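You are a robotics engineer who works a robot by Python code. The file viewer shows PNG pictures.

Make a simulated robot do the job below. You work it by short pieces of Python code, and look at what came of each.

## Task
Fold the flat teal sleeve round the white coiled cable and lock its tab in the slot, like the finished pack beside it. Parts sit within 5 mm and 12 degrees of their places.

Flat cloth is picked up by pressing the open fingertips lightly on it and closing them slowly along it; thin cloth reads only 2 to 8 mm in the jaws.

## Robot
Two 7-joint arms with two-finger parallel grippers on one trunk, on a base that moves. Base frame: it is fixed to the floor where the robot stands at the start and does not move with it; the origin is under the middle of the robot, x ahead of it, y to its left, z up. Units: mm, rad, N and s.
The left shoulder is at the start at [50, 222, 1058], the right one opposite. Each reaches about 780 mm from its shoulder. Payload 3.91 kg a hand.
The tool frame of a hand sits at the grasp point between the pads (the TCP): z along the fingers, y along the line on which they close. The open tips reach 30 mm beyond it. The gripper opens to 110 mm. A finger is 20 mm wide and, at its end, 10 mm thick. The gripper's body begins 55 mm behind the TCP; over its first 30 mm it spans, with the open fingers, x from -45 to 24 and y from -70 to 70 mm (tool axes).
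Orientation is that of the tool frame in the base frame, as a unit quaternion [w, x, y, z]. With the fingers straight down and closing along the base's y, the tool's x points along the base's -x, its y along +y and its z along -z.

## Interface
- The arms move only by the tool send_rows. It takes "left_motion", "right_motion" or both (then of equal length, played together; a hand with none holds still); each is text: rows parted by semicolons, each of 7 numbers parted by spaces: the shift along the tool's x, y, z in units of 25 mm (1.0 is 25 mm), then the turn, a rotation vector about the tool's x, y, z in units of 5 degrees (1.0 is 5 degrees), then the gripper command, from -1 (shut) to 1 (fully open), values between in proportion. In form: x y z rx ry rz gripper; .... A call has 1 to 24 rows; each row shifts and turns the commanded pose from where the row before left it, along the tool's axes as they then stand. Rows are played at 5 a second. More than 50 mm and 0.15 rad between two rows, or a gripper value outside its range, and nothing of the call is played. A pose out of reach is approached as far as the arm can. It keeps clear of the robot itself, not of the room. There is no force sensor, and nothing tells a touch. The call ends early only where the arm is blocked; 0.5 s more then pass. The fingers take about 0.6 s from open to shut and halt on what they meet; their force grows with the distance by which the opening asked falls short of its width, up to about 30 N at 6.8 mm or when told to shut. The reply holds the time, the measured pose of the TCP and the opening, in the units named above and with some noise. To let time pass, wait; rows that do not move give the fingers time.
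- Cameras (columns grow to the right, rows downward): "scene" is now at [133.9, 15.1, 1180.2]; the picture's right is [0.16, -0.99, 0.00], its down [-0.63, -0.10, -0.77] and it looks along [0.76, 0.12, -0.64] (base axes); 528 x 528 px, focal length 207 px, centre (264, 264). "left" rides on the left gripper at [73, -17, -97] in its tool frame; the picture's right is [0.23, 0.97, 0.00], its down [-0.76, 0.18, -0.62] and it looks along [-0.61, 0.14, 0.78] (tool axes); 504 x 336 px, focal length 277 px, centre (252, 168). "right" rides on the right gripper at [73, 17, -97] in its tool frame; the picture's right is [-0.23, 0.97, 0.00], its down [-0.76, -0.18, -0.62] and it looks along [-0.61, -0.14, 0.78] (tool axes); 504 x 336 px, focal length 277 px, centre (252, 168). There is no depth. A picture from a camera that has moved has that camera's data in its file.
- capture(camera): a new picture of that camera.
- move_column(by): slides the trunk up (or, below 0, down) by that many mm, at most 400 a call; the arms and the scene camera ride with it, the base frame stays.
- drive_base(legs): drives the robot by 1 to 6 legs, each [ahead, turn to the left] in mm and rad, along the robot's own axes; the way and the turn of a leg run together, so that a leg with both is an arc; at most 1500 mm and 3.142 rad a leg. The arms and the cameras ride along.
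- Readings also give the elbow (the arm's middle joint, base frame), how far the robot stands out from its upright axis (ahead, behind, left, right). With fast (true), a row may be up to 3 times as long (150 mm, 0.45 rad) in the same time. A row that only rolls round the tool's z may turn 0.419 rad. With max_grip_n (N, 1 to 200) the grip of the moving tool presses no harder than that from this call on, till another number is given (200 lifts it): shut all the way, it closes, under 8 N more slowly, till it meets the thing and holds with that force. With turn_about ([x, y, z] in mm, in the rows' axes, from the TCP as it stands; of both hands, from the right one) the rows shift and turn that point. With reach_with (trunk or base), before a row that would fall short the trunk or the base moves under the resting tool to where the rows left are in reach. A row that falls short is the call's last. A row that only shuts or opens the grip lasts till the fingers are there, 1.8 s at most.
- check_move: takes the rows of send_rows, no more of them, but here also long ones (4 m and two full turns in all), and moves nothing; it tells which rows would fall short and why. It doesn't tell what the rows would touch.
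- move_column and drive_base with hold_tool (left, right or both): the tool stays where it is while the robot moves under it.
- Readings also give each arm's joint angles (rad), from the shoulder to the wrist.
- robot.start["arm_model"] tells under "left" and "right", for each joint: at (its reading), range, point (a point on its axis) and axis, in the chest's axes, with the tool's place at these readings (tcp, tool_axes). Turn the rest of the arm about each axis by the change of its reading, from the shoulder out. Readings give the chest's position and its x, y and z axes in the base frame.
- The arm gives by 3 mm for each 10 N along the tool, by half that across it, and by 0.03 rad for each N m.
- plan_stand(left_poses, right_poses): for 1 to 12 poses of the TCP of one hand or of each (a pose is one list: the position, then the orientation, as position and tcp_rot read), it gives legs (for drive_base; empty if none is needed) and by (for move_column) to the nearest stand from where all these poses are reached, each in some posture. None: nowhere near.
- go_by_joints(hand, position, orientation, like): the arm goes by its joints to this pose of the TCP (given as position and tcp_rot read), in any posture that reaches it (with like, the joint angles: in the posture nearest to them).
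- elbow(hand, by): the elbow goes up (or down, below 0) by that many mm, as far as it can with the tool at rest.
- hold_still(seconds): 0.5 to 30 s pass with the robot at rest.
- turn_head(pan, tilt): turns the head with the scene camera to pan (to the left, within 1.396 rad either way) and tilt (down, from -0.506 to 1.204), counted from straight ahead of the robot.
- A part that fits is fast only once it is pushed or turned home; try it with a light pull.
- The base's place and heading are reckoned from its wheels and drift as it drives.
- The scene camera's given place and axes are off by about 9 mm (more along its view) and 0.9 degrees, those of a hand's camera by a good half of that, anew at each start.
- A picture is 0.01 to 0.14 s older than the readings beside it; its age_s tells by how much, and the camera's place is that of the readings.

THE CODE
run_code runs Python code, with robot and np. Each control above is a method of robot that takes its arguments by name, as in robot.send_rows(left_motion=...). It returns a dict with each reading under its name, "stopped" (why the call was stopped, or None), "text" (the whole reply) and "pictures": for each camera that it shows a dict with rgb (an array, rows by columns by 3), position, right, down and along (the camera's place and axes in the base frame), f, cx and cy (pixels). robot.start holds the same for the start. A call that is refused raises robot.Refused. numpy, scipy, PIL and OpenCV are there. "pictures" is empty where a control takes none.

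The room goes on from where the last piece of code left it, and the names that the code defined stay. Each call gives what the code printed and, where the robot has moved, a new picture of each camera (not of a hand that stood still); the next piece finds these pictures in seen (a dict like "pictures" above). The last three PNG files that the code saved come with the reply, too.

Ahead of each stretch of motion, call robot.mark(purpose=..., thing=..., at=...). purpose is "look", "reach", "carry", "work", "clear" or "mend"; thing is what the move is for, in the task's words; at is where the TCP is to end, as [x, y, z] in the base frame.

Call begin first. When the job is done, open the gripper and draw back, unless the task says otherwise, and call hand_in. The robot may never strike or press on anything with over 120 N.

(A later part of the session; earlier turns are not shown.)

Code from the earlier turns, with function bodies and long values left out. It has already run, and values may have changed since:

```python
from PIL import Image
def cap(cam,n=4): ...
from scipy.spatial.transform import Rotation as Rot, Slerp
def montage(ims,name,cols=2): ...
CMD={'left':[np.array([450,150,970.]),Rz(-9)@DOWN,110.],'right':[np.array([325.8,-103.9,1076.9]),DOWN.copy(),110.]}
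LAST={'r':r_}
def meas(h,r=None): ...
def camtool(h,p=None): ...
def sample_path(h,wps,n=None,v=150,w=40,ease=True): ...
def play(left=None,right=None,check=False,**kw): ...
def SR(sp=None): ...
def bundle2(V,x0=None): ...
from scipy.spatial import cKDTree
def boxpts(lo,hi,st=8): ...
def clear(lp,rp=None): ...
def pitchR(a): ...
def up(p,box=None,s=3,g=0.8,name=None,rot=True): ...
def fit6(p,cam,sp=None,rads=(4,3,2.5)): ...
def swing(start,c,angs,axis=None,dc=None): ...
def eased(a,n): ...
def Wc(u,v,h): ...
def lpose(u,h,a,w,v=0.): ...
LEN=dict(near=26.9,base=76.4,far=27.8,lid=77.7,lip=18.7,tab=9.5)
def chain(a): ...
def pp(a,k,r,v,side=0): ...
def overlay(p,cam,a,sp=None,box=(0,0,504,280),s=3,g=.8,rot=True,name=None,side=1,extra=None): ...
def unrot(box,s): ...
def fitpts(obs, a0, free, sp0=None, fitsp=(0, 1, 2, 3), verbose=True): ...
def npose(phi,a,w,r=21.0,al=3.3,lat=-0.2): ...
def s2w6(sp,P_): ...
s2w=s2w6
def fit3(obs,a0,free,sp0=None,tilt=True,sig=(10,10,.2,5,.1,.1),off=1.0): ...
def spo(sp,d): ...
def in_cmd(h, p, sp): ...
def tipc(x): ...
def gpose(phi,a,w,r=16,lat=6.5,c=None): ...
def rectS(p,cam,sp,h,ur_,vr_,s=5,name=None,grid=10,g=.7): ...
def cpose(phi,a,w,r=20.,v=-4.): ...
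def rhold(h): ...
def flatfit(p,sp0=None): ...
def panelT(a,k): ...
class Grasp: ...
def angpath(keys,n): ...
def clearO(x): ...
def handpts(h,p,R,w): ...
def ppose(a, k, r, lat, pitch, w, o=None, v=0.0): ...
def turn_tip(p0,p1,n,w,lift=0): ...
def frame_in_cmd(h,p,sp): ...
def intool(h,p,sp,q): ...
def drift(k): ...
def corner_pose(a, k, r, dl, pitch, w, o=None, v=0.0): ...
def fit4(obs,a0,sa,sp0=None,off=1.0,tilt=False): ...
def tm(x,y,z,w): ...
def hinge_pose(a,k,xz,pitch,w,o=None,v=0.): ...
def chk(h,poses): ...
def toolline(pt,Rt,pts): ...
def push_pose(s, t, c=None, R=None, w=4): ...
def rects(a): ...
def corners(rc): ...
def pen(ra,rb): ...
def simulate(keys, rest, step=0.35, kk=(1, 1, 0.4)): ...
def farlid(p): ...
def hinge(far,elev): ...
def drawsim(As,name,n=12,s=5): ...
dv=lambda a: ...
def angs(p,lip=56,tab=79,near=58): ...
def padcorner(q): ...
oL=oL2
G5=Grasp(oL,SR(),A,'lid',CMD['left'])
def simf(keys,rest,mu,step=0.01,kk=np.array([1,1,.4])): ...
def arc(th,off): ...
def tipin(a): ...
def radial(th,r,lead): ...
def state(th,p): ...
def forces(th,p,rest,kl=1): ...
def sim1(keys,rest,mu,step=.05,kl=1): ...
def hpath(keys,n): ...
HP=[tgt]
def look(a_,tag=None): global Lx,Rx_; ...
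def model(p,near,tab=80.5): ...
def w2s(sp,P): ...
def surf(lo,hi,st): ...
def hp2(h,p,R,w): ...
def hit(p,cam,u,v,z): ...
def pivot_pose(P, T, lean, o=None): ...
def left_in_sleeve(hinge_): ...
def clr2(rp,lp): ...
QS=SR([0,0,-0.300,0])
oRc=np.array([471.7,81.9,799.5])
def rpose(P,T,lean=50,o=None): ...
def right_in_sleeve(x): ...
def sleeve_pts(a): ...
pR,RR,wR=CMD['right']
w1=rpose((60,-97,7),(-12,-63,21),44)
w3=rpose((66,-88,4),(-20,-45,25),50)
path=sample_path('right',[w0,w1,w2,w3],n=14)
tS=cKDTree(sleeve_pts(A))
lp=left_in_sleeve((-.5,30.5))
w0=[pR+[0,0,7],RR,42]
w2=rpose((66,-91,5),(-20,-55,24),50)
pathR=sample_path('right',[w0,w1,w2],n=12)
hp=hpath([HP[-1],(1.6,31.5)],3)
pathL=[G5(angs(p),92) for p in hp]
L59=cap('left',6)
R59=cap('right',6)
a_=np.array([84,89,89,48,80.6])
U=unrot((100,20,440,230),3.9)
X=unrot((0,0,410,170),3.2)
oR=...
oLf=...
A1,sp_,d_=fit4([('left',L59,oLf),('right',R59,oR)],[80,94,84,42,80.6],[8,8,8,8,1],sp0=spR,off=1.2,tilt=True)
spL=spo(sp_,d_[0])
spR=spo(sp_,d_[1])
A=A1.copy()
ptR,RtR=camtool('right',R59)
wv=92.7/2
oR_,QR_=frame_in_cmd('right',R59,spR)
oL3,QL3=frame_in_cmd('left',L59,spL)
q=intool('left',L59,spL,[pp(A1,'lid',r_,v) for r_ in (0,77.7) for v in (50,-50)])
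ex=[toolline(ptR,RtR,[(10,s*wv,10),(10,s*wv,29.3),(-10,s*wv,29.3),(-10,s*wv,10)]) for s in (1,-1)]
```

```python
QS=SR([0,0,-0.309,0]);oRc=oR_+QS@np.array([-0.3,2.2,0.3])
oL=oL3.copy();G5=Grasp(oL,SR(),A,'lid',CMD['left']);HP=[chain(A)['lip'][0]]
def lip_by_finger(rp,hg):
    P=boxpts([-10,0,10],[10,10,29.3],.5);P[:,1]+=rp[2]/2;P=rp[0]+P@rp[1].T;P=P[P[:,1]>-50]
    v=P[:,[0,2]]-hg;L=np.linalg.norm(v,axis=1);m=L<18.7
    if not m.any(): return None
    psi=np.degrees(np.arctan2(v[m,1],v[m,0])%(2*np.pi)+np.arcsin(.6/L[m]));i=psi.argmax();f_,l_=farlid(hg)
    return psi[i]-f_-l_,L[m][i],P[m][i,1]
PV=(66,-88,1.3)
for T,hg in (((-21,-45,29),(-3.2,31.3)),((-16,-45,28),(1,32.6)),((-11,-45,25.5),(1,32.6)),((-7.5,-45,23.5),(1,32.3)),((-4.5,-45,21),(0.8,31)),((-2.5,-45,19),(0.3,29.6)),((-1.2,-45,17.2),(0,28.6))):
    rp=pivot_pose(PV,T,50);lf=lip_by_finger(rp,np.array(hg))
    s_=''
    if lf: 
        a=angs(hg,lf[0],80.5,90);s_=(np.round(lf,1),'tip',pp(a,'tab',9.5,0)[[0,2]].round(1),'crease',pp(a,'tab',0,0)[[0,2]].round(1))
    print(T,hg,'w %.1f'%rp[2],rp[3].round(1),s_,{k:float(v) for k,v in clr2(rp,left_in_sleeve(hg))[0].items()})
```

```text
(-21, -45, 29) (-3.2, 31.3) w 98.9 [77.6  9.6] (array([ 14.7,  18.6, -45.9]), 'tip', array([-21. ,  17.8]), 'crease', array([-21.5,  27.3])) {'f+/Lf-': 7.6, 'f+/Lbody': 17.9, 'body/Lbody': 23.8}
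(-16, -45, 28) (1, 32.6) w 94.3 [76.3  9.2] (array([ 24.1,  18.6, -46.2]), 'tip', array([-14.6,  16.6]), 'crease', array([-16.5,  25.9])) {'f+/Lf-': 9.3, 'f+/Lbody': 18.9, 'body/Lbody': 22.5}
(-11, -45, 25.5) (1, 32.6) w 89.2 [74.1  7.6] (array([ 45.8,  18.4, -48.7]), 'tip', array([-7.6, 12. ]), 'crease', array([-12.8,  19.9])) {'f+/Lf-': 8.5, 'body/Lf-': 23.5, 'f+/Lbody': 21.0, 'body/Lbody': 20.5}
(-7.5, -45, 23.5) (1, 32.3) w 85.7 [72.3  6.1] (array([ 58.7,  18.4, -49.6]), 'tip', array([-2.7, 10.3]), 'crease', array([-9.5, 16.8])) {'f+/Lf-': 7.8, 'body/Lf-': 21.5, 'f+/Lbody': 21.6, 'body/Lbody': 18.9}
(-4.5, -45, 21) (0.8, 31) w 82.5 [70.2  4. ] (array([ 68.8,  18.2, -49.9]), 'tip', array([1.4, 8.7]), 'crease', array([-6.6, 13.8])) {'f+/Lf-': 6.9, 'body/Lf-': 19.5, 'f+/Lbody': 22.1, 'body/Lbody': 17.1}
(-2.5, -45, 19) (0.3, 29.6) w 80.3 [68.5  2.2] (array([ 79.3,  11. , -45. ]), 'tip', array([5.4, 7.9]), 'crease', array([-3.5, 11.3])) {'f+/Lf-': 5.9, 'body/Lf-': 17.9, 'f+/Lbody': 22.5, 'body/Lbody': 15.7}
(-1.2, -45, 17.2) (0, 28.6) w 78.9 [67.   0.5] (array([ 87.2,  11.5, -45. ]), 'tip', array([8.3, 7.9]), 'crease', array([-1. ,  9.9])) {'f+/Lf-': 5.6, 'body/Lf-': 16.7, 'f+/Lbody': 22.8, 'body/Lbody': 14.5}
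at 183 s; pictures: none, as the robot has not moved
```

```python
w_=CMD['right'][2];print(w_)
def Tw(P,v,h,w):
    return np.array([P[0]-np.sqrt(w*w+400-(v-P[1])**2-(h-P[2])**2),v,h])
def rp_(v,h,w,ph=1.3,press=0,P=None):
    P=(PV[0],PV[1],ph) if P is None else P
    x=rpose(P,Tw(P,v,h,w));return [x[0]-[0,0,press],x[1],w]
PV=(66,-88,1.3)
print(Tw(PV,-54,25,w_),Tw(PV,-45,29,w_))
a=rp_(-54,25,w_,ph=3.5);b=rp_(-54,25,w_,press=2.0)
pathR=sample_path('right',[a,b],n=5)
robot.mark(purpose='reach',thing='hang end of the teal sleeve',at=b[0].round(0).tolist())
r=play(right=pathR)
hp=hpath([HP[-1],(2.2,33.2)],5)
pathL=[G5(angs(p),92) for p in hp];pathL+=[pathL[-1]]*3
pathR=[CMD['right']]*3+[rp_(-54+9*t,25+4.5*t,w_,press=2.0) for t in eased(1,5)]
robot.mark(purpose='reach',thing='lip of the teal sleeve',at=pathR[-1][0].round(0).tolist())
r=play(left=pathL,right=pathR);HP.append(hp[-1])
def look2(a_):
    global Lx,Rx_
    Lx=cap('left',6);Rx_=cap('right',6)
    overlay(Rx_,'right',a_,spR,box=(100,20,440,230),s=3.9,g=.55,name='a.png')
    up(Rx_,(250,70,370,180),10,.5,'b.png')
    up(Lx,(60,0,400,150),3.9,.55,'c.png')
look2(angs((1,32.6),48,80.5,84))
```

```text
93.02150289046077
[-19.64642433 -54.          25.        ] [-14.22910943 -45.          29.        ]
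right at [467.  -10.5 832. ] err [-0.5  1.1  2.5] [ 0.1 -0.9  0.3] w 92.6 q [1.44, 0.46, -2.0, 1.94, -2.57, 0.4, -2.16]
left at [478.9  79.2 853.6] err [-0.4 -3.6  0.7] [-0.   0.2 -0.1] w 99.3 q [1.49, 0.91, -2.11, 2.41, 0.18, -1.23, 1.74]
right at [470.   -5.2 834. ] err [-0.2  2.2  2.2] [-0.3 -0.9  0.1] w 92.7 q [1.38, 0.46, -1.92, 1.95, -2.6, 0.52, -2.07]
at 186 s; pictures: scene, right, left, a.png, b.png, c.png
```

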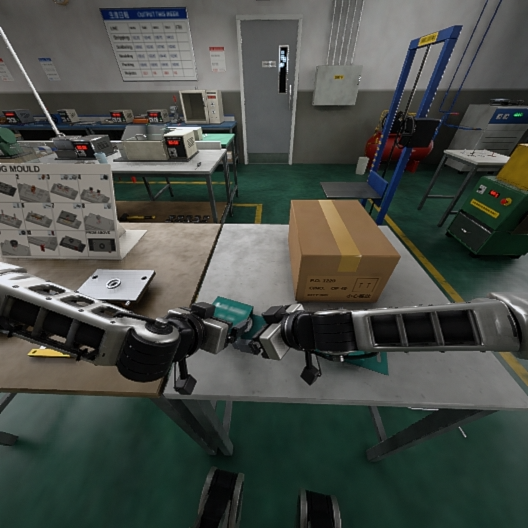

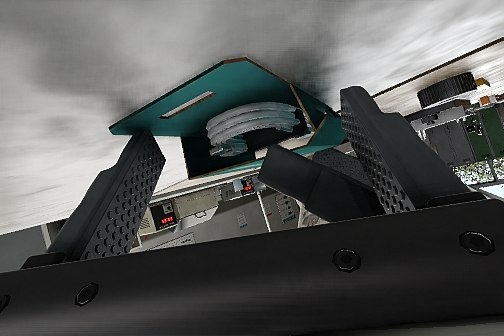

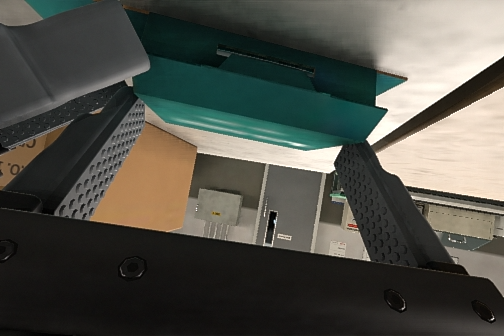

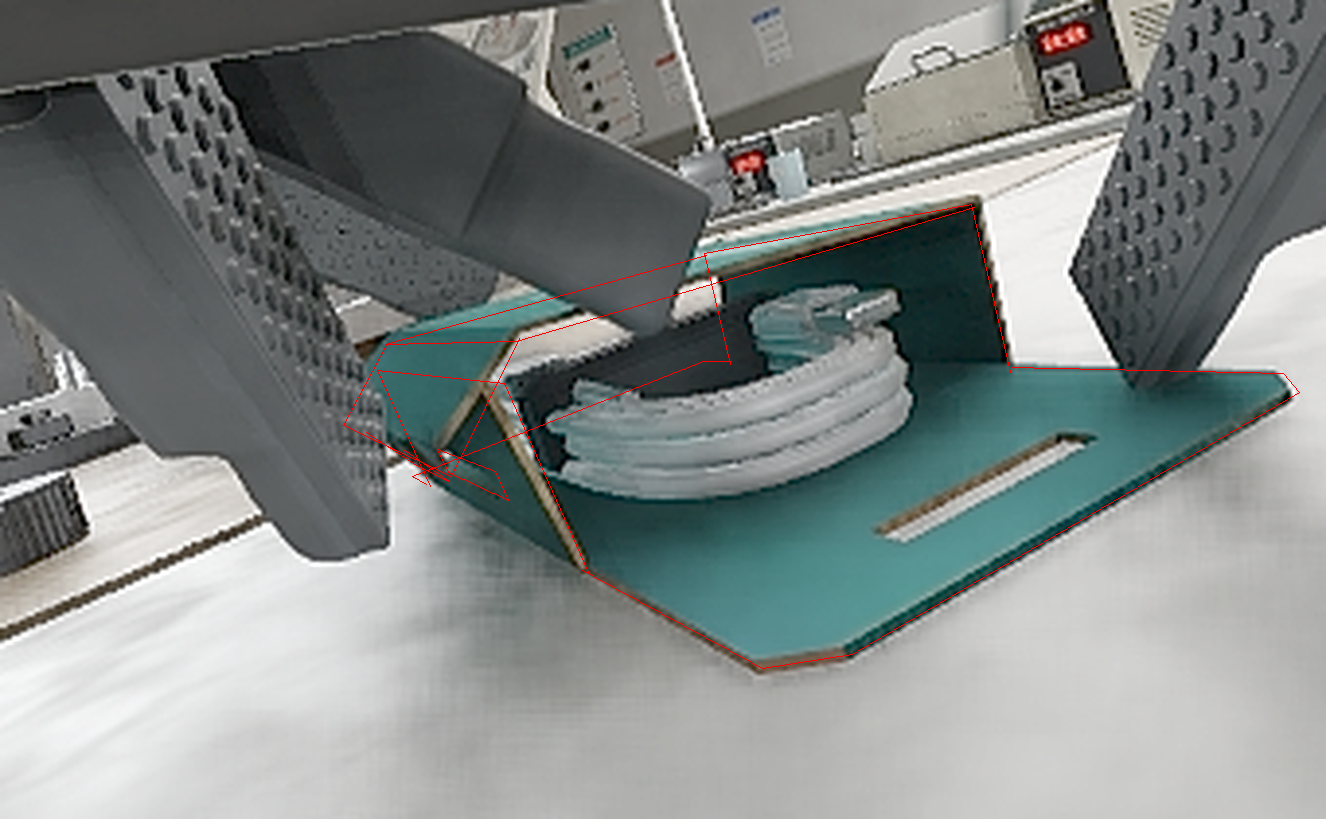

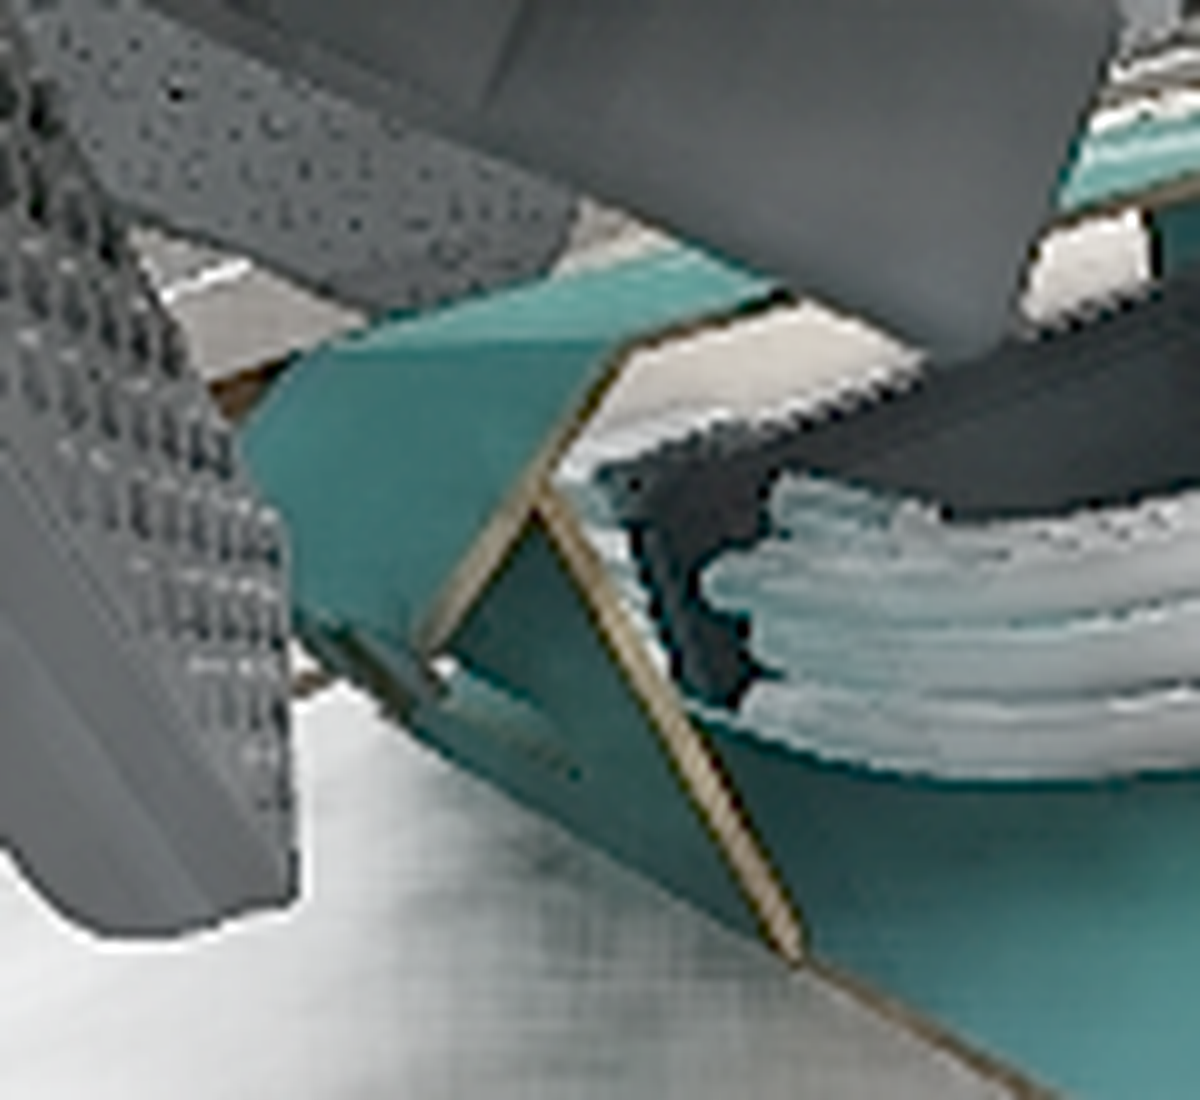

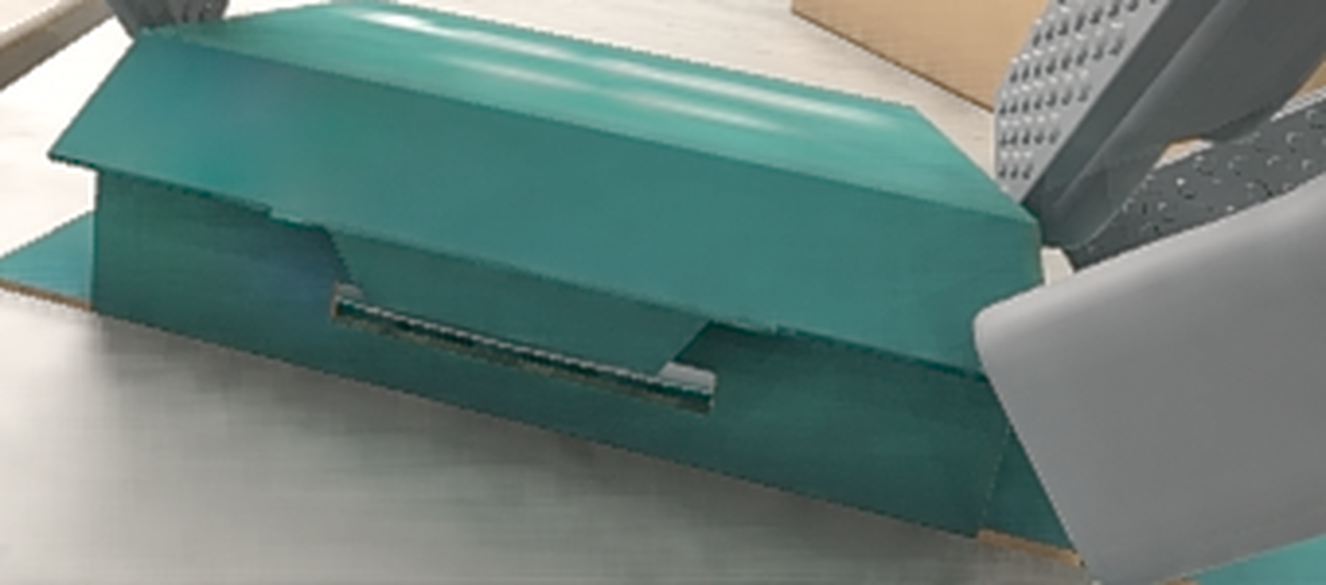

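```python
L60,R60=Lx,Rx_
U=unrot((100,20,440,230),3.9);V=unrot((250,70,370,180),10);X=unrot((60,0,400,150),3.9)
oR=[('lip',0,50,-1,V(325,345)),('lip',18.7,-50,0,V(425,648)),('lip',0,-50,0,V(622,348)),('near',26.9,-50,0,V(540,490)),('near',0,-50,0,V(797,958)),('tab',9.5,-14.8,0,V(441,693)),
    ('base',0,-98.5,1,U(757,663)),('base',6,-104.5,1,U(846,650)),('base',70.4,-104.5,1,U(1291,390)),('base',76.4,-98.5,1,U(1277,372)),('far',0,-50,0,U(1007,364)),('lid',0,-50,0,U(975,202)),('lid',0,50,1,U(719,278))]
oLf=[('lip',0,50,-1,X(140,35)),('lip',18.7,50,-1,X(47,153)),('lid',0,-50,-1,X(913,107)),('lip',0,-50,-1,X(1036,220)),('tab',9.5,-14.8,-1,X(655,378)),('near',0,50,-1,X(92,310)),('near',0,-50,-1,X(976,538)),('near',6.4,-21,-1,X(712,412)),('near',6.4,21,-1,X(331,317))]
def fitlast(oLf,oR,a0,L,R):
    global A,spL,spR
    A,sp_,d_=fit4([('left',L,oLf),('right',R,oR)],a0,[8,8,8,8,2],sp0=spR,off=1.2,tilt=True)
    spL=spo(sp_,d_[0]);spR=spo(sp_,d_[1])
    print('tip',pp(A,'tab',9.5,0).round(1),'crease',pp(A,'tab',0,0).round(1),'wall',pp(A,'near',26.9,0,-1).round(1),'hinge',pp(A,'lip',0,0).round(1),tipin(A))
    ptR,RtR=camtool('right',R);wv=meas('right',LAST['r'])[2]/2
    print(w2s(spR,[ptR+RtR@np.array(q) for q in [(10,wv,29.3),(-10,wv,29.3),(10,-wv,29.3),(-10,-wv,29.3)]]).round(1))
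    ptL,RtL=camtool('left',L)
    rp=(w2s(spR,ptR)[0],SR(spR).T@RtR,2*wv);lp=(w2s(spL,ptL)[0],SR(spL).T@RtL,99.3)
    print(*[{k:float(v) for k,v in d.items()} for d in clr2(rp,lp)])
    ex=[toolline(ptR,RtR,[(10,s*wv,10),(10,s*wv,29.3),(-10,s*wv,29.3),(-10,s*wv,10)]) for s in (1,-1)]
    ex2=[[s2w(spL,w2s(spR,q))[0] for q in toolline(ptR,RtR,[(-10,wv+10,10),(-10,wv+10,29.3),(10,wv+10,29.3),(10,wv,29.3),(-10,wv,29.3),(-10,wv,10)])]]
    overlay(R,'right',A,spR,box=(100,20,440,230),s=3.9,g=.55,name='b.png',extra=ex)
    overlay(L,'left',A,spL,box=(60,0,400,150),s=3.9,g=.55,name='c.png',extra=ex2)
fitlast(oLf,oR,[80,88,88,43,80.5],L60,R60)
```

```text
angles [79.4 83.9 92.6 41.  82.1] +- [0.7 0.5 0.6 0.9 1.3] sp [476.713, 81.081, -0.319, 800.248, -0.009, 0.008] off [[-2.1, -1.0, 1.2], [2.1, 1.0, -1.1]] cost 109.5
tip [-8.4  0.  13.5] crease [-13.    0.   21.8] wall [-5.5  0.  26.9] hinge [ 1.8  0.  33.1] (np.float64(14.2), np.float64(-5.8))
[[-21.3 -53.9  14.1]
 [-15.2 -42.4  29.3]
 [ 65.5 -84.2   2.3]
 [ 71.6 -72.7  17.5]]
{'f+/Lf-': 8.0, 'body/Lf-': 23.9, 'f+/Lbody': 17.5, 'body/Lbody': 19.9} {'f+': 13.7, 'f-': 0.4, 'body': 42.5, 'cam': 25.8}
at 186 s; pictures: b.png, c.png
```

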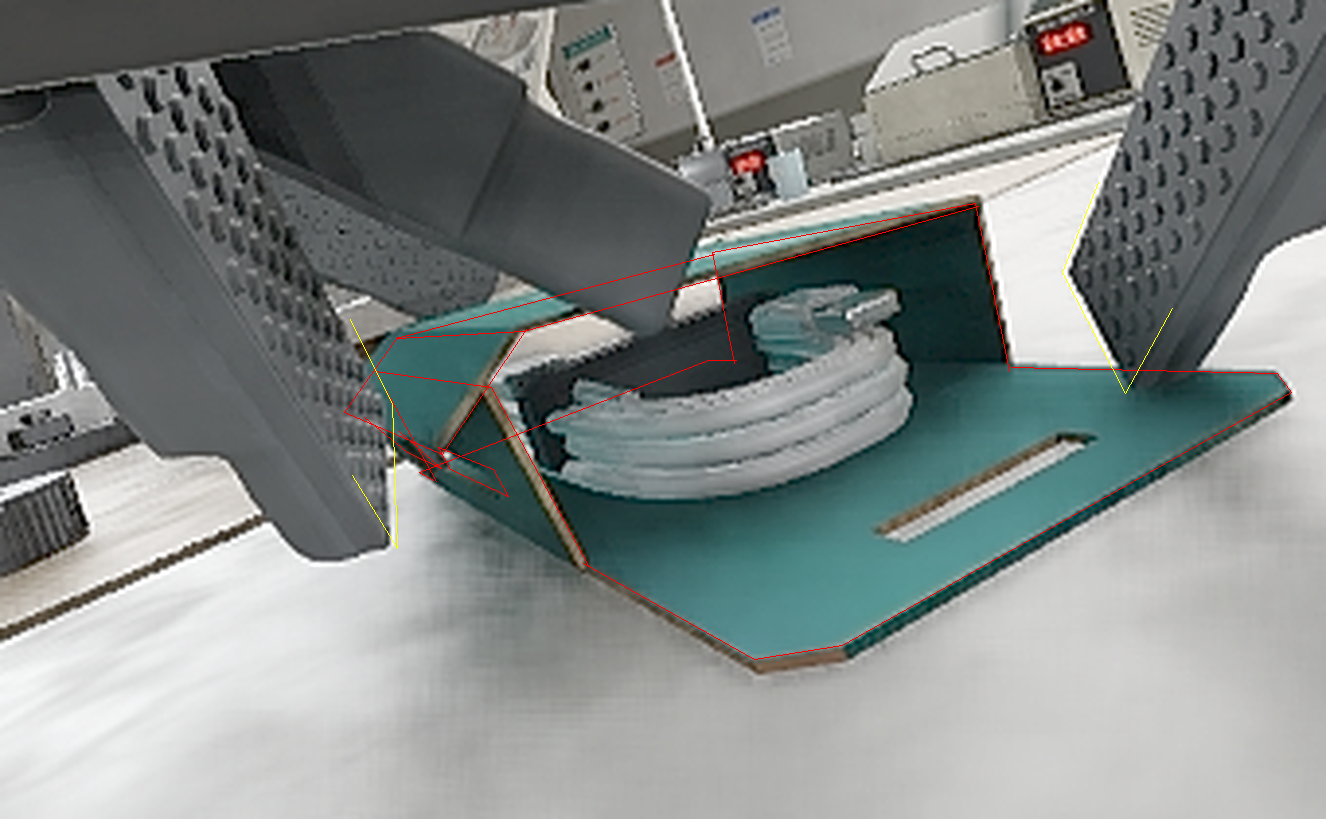

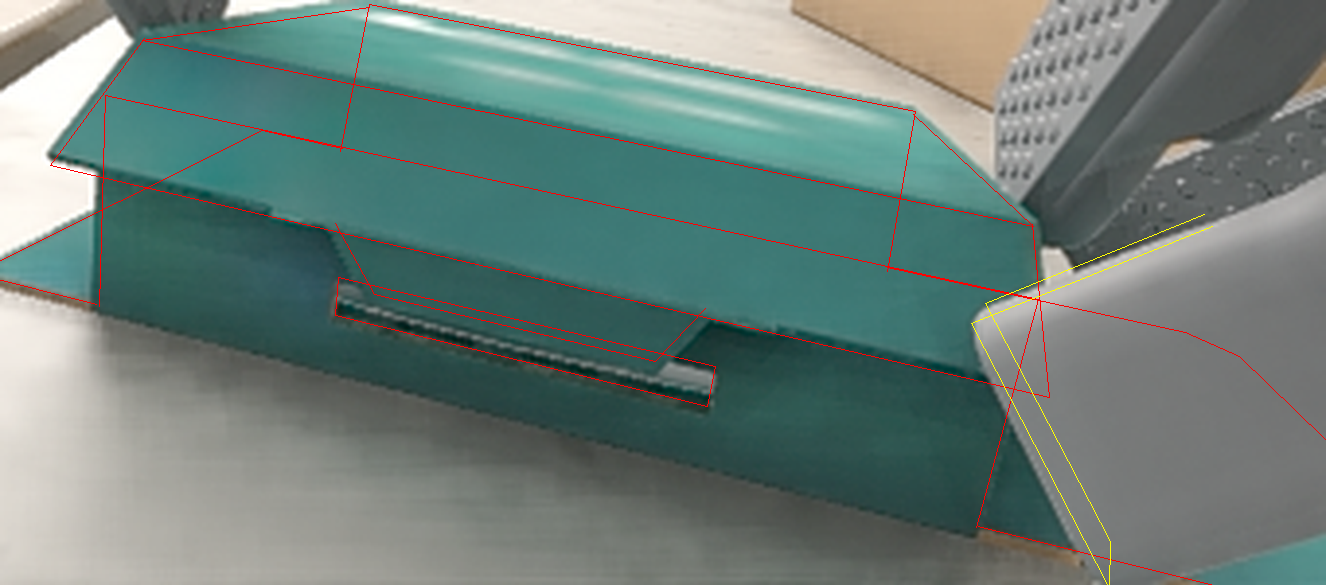

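```python
RS=[(-45,29.5,w_)]
def rsteps(keys,press=2.0):
    out=[]
    for k in keys:
        a=np.array(RS[-1]);b=np.array(k,float);m=(a+b)/2
        x=rp_(*m,press=press);x[2]=a[2];out+=[x,rp_(*b,press=press)];RS.append(tuple(b))
    return out
pathR=rsteps([(-46.5,27.7,89.7),(-47,25.6,86.4),(-47,23.6,83.2)]);pathR+=[pathR[-1]]
print([Tw(PV,*k).round(1) for k in RS])
robot.mark(purpose='work',thing='lip and tab of the teal sleeve',at=pathR[-1][0].round(0).tolist())
r=play(right=pathR,max_grip_n=15)
look2(angs((1.8,33.1),62,82,87))
```

```text
[array([-14.1, -45. ,  29.5]), array([-11.6, -46.5,  27.7]), array([ -8.8, -47. ,  25.6]), array([ -5.7, -47. ,  23.6])]
right at [471.5  -7.  830.9] err [-1.2  1.8  2.1] [ 0.1 -0.3  0.4] w 83.5 q [1.35, 0.46, -1.91, 1.95, -2.66, 0.56, -2.07]
at 188 s; pictures: scene, right, a.png, b.png, c.png
```

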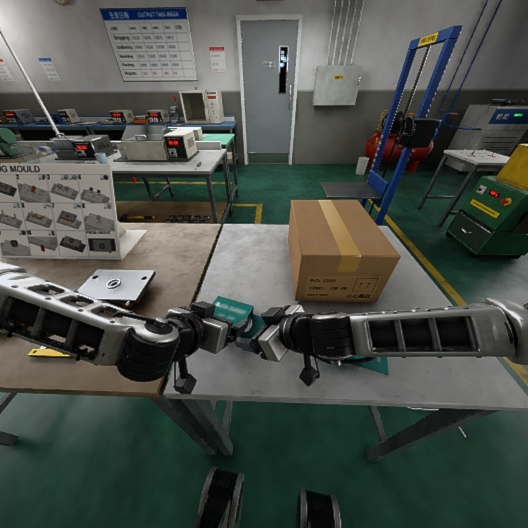

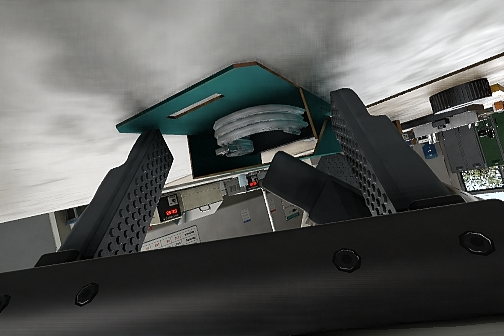

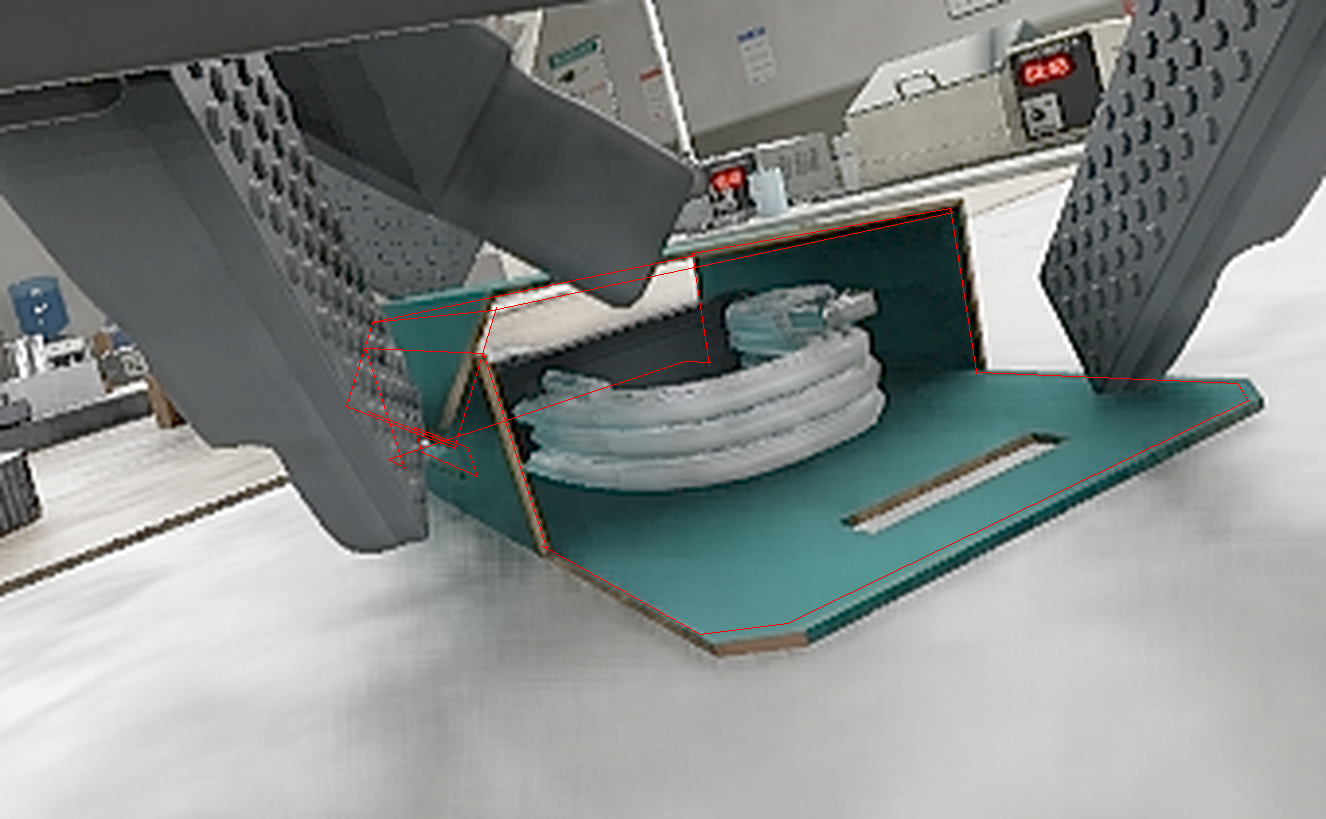

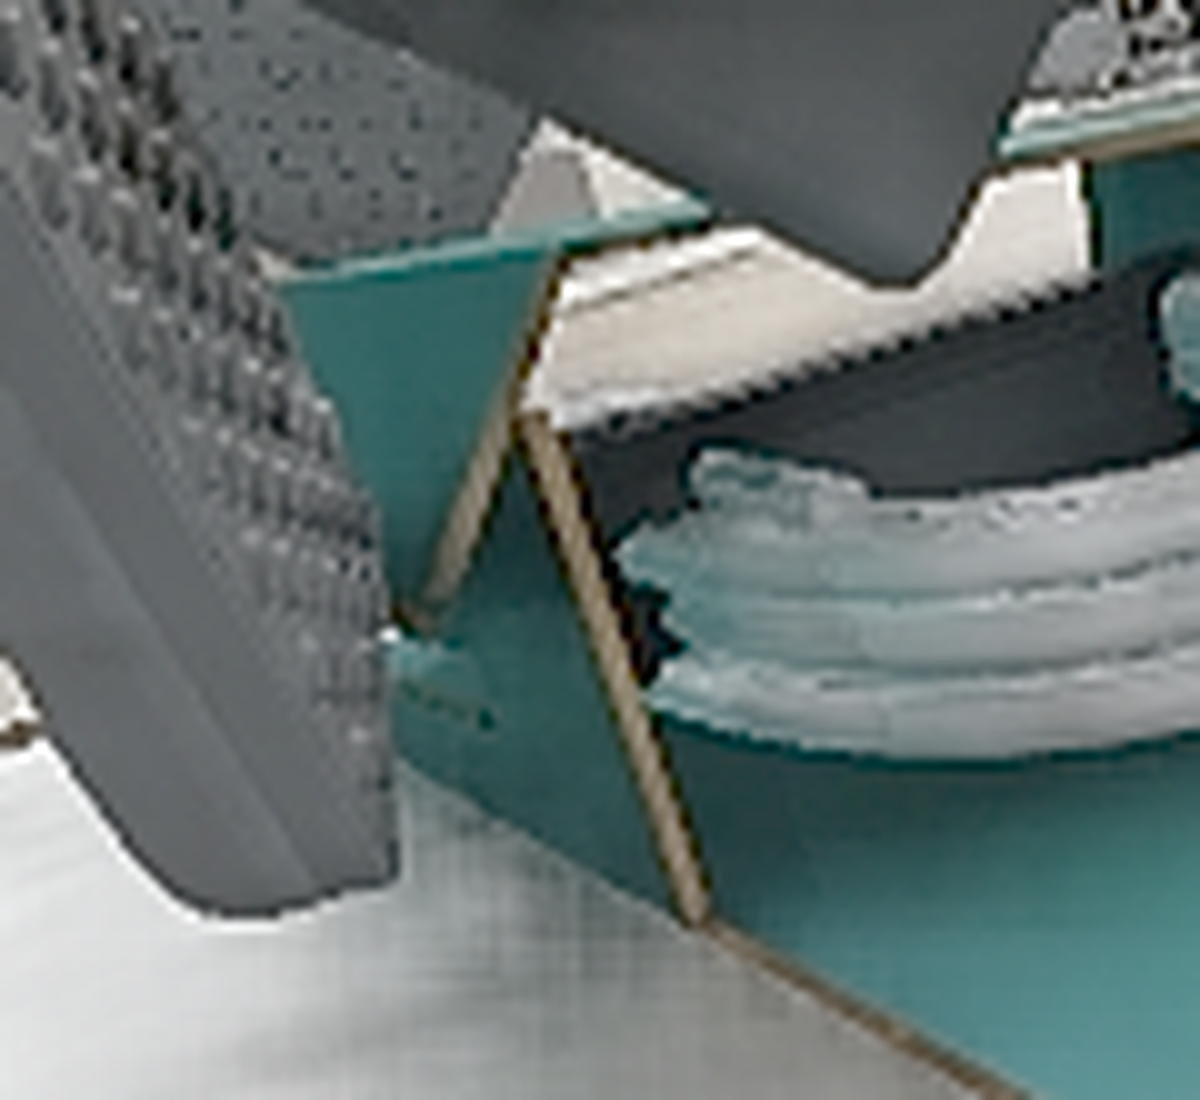

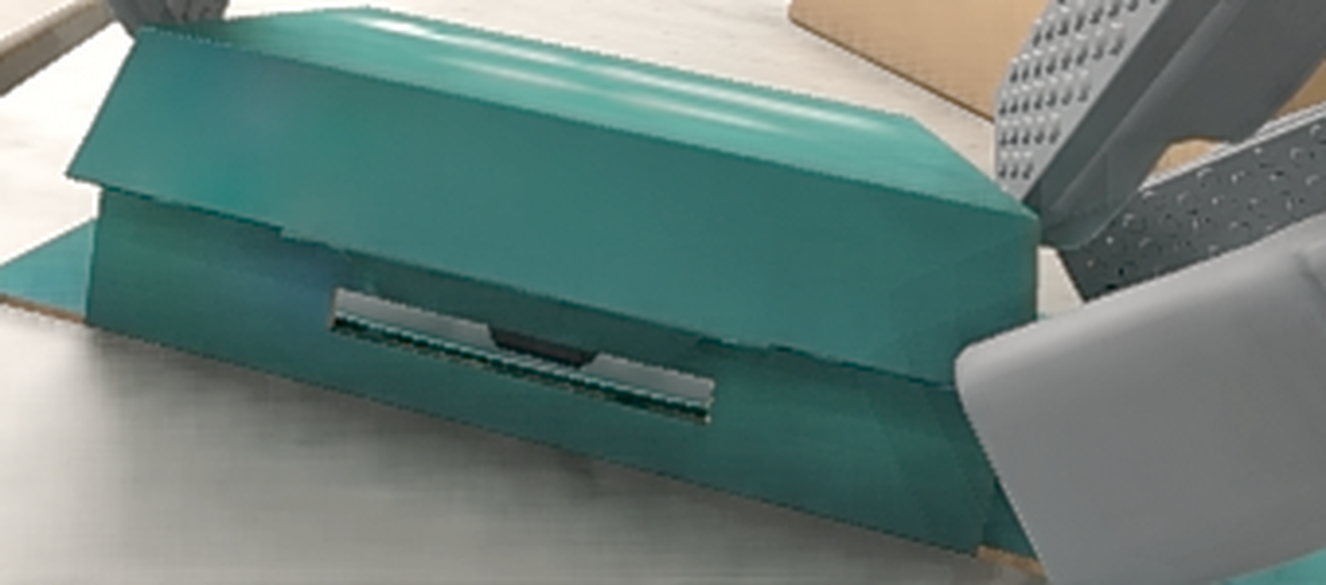

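```python
L61,R61=Lx,Rx_
def enh(p,box,s,lo=None,hi=None,ch=1):
    a=p['rgb'][box[1]:box[3],box[0]:box[2]].astype(float);g=a[...,ch]
    lo=np.percentile(g,2) if lo is None else lo;hi=np.percentile(g,85) if hi is None else hi
    b=np.clip((a-lo*.5)/(hi-lo*.5)*.85,0,1)*255
    im=Image.fromarray(b.astype(np.uint8));return im.resize((int(im.width*s),int(im.height*s)),Image.BICUBIC).rotate(180)
L61=cap('left',16)
montage([enh(L60,(205,35,330,105),10),enh(L61,(205,35,330,105),10)],'a.png',cols=1) if False else None
enh(L61,(205,30,330,110),10).save('a.png');enh(L60,(205,30,330,110),10).save('b.png')
```

```text
at 188 s; pictures: a.png, b.png
```

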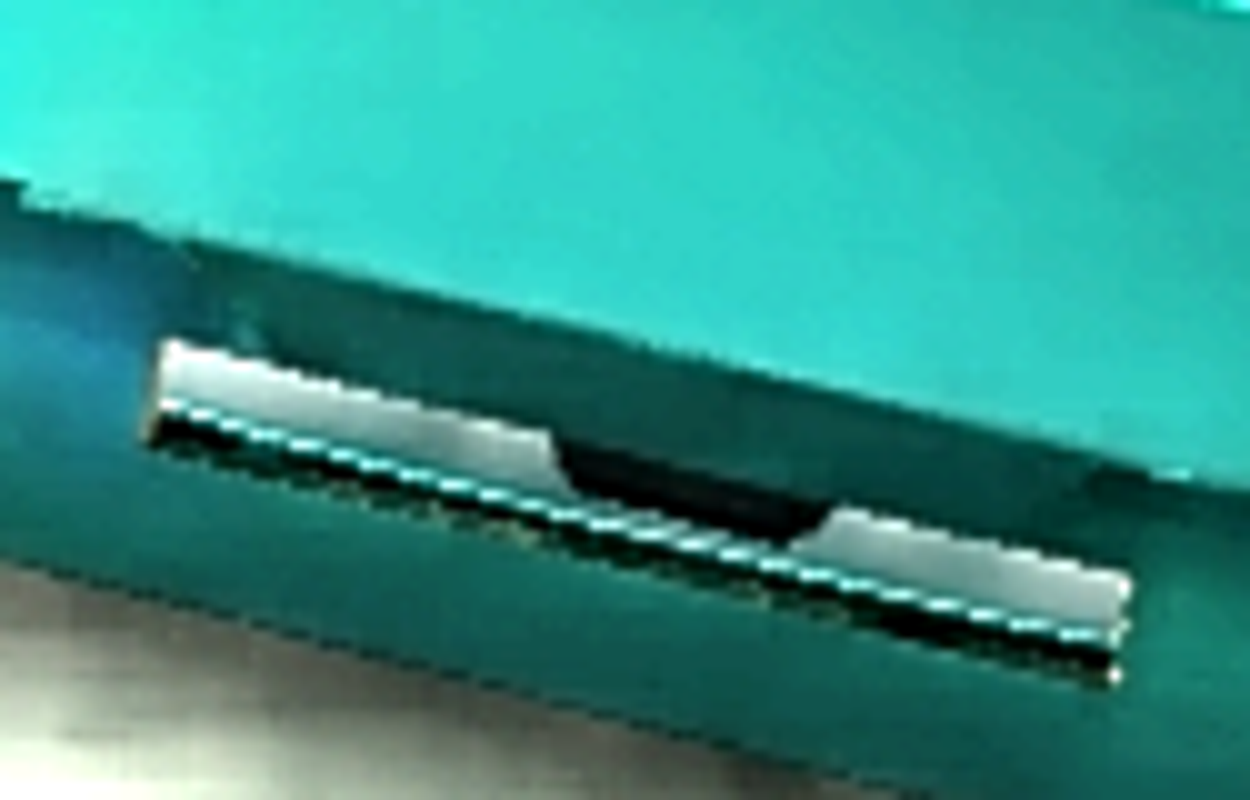

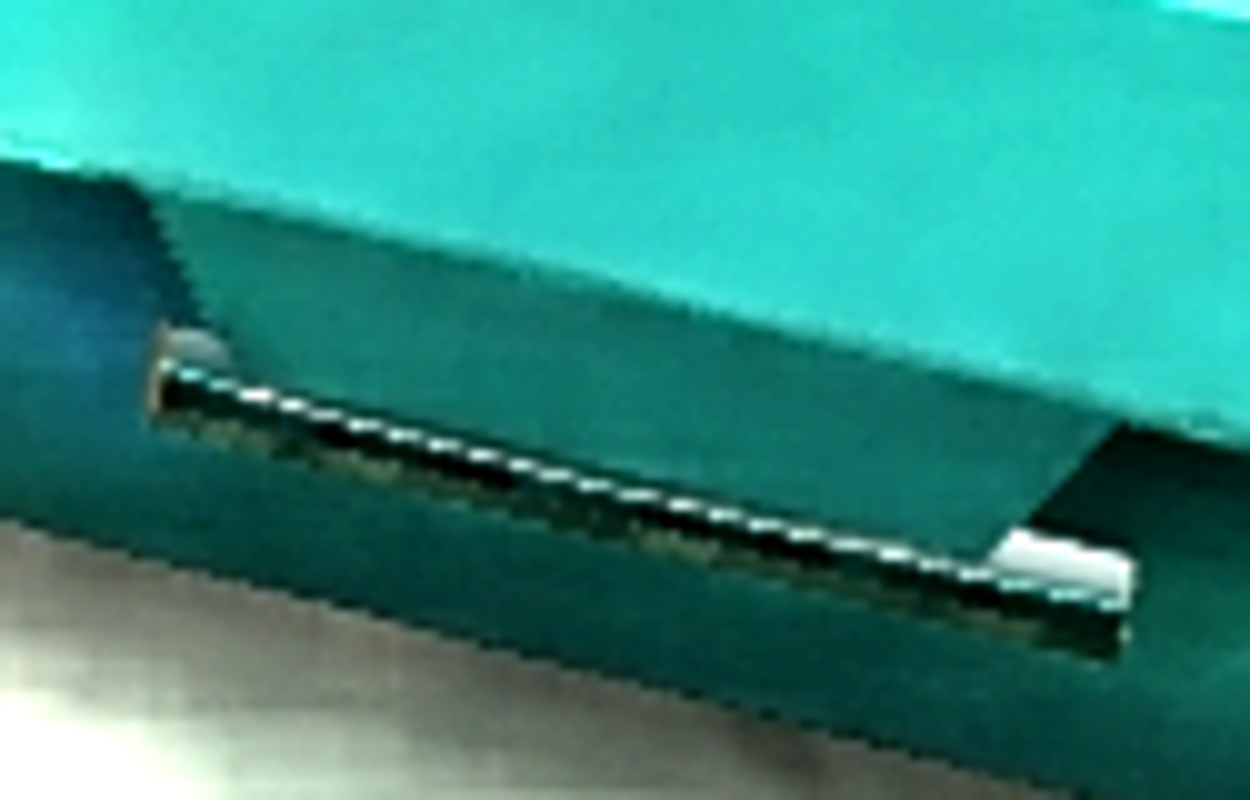

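```python
U=unrot((100,20,440,230),3.9);V=unrot((250,70,370,180),10);X=unrot((60,0,400,150),3.9);Y=unrot((205,30,330,110),10)
oR=[('lip',18.7,-50,0,V(419,622)),('lip',0,-50,0,V(557,255)),('near',26.9,-50,0,V(533,413)),('near',0,-50,0,V(700,920)),
    ('base',0,-98.5,1,U(714,646)),('base',6,-104.5,1,U(806,633)),('base',70.4,-104.5,1,U(1264,398)),('base',76.4,-98.5,1,U(1250,381)),('far',0,-50,0,U(982,372)),('lid',0,-50,0,U(959,203)),('lid',0,50,1,U(694,257))]
oLf=[('lip',0,50,-1,X(139,28)),('lip',18.7,50,-1,X(64,175)),('lid',0,-50,-1,X(909,116)),('lip',0,-50,-1,X(1037,211)),('near',0,50,-1,X(85,322)),('near',0,-50,-1,X(975,555)),('near',6.4,-21,-1,Y(1120,688)),('near',6.4,21,-1,Y(142,443)),('near',11.3,-21,-1,Y(1132,575)),('near',11.3,21,-1,Y(158,335))]
fitlast(oLf,oR,[86,85,90,57,82],L61,R61)
```

```text
angles [87.5 83.  92.  58.1 82. ] +- [0.7 0.5 0.6 1.  2. ] sp [476.986, 79.877, -0.309, 799.628, -0.004, -0.002] off [[-0.1, 0.0, 0.4], [0.1, -0.1, -0.4]] cost 14.7
tip [-2.1  0.  13.3] crease [-8.9  0.  20. ] wall [-1.8  0.  27.4] hinge [ 2.4  0.  35. ] (np.float64(12.8), np.float64(-1.6))
[[-13.1 -54.8   9. ]
 [ -7.5 -43.2  24.3]
 [ 64.9 -83.7   2.2]
 [ 70.6 -72.2  17.5]]
{'f+/Lf-': 8.5, 'body/Lf-': 20.7, 'f+/Lbody': 22.0, 'body/Lbody': 18.4} {'f+': 8.5, 'f-': 0.8, 'body': 42.9, 'cam': 22.2}
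at 188 s; pictures: b.png, c.png
```

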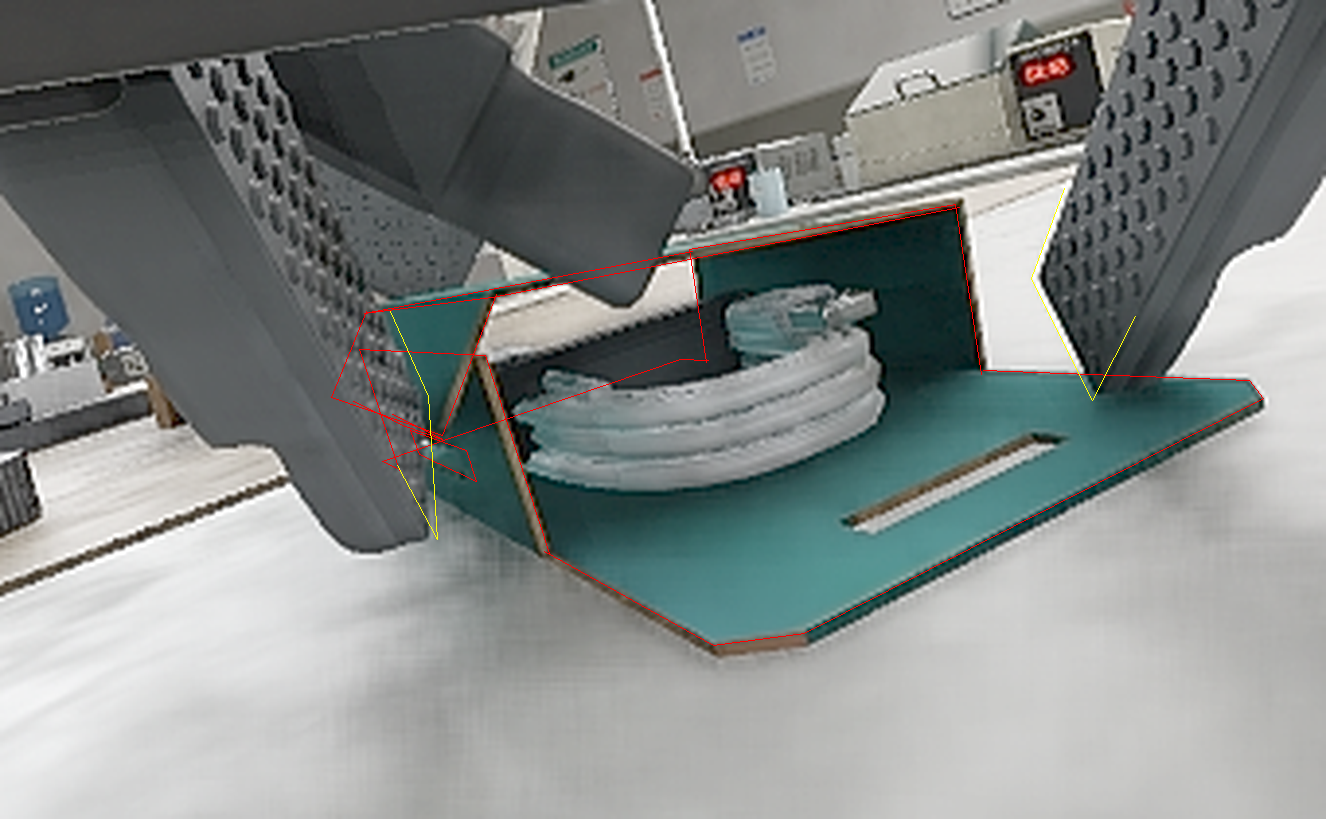

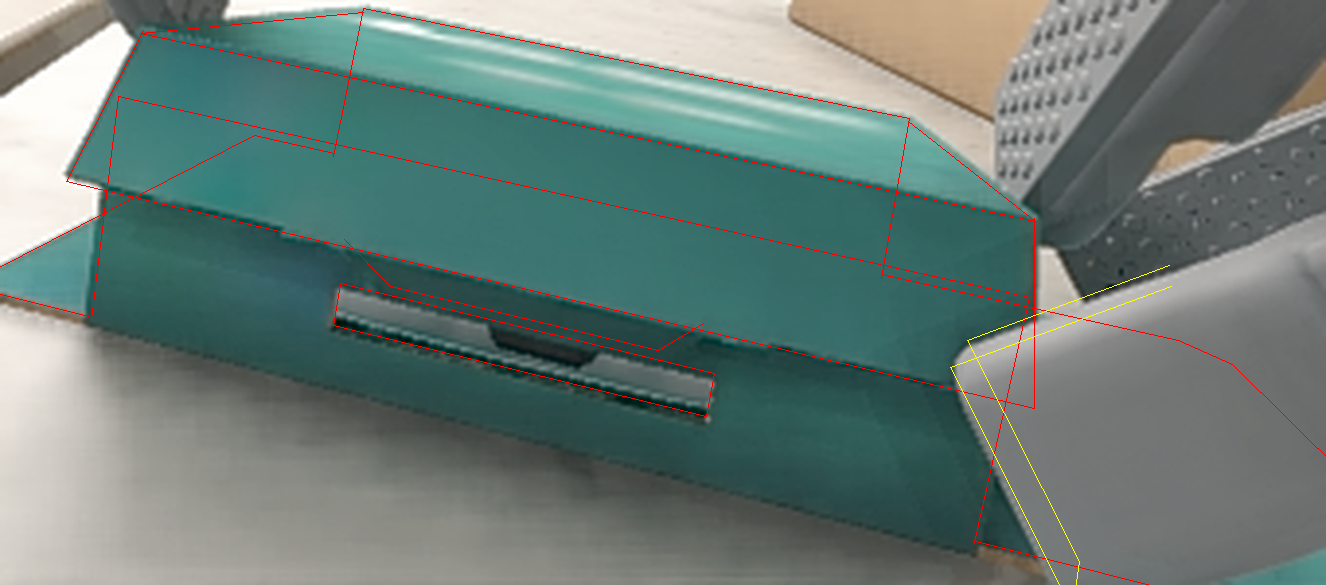

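```python
hp=hpath([HP[-1],(0.8,30.3)],5)
pathL=[G5(angs(p),92) for p in hp]
pathR=[rp_(-47-0.5*t,23.6-2.6*t,83.2,press=2.0) for t in eased(1,5)];RS.append((-47.5,21.0,83.2))
robot.mark(purpose='work',thing='tab of the teal sleeve into its slot',at=pathL[-1][0].round(0).tolist())
r=play(left=pathL,right=pathR);HP.append(hp[-1])
look2(angs((1,31.5),63,82,90))
enh(Lx,(205,20,330,100),10).save('a.png')
```

```text
left at [476.4  80.7 850.1] err [-0.9 -2.7  0.1] [-0.  -0.1 -0. ] w 99.3 q [1.47, 0.9, -2.14, 2.41, 0.07, -1.25, 1.78]
right at [472.1  -7.7 831.5] err [0.3 1.  4. ] [ 0.2 -0.9  0.3] w 83.5 q [1.34, 0.46, -1.9, 1.96, -2.7, 0.58, -2.07]
at 189 s; pictures: scene, right, left, b.png, c.png, a.png
```

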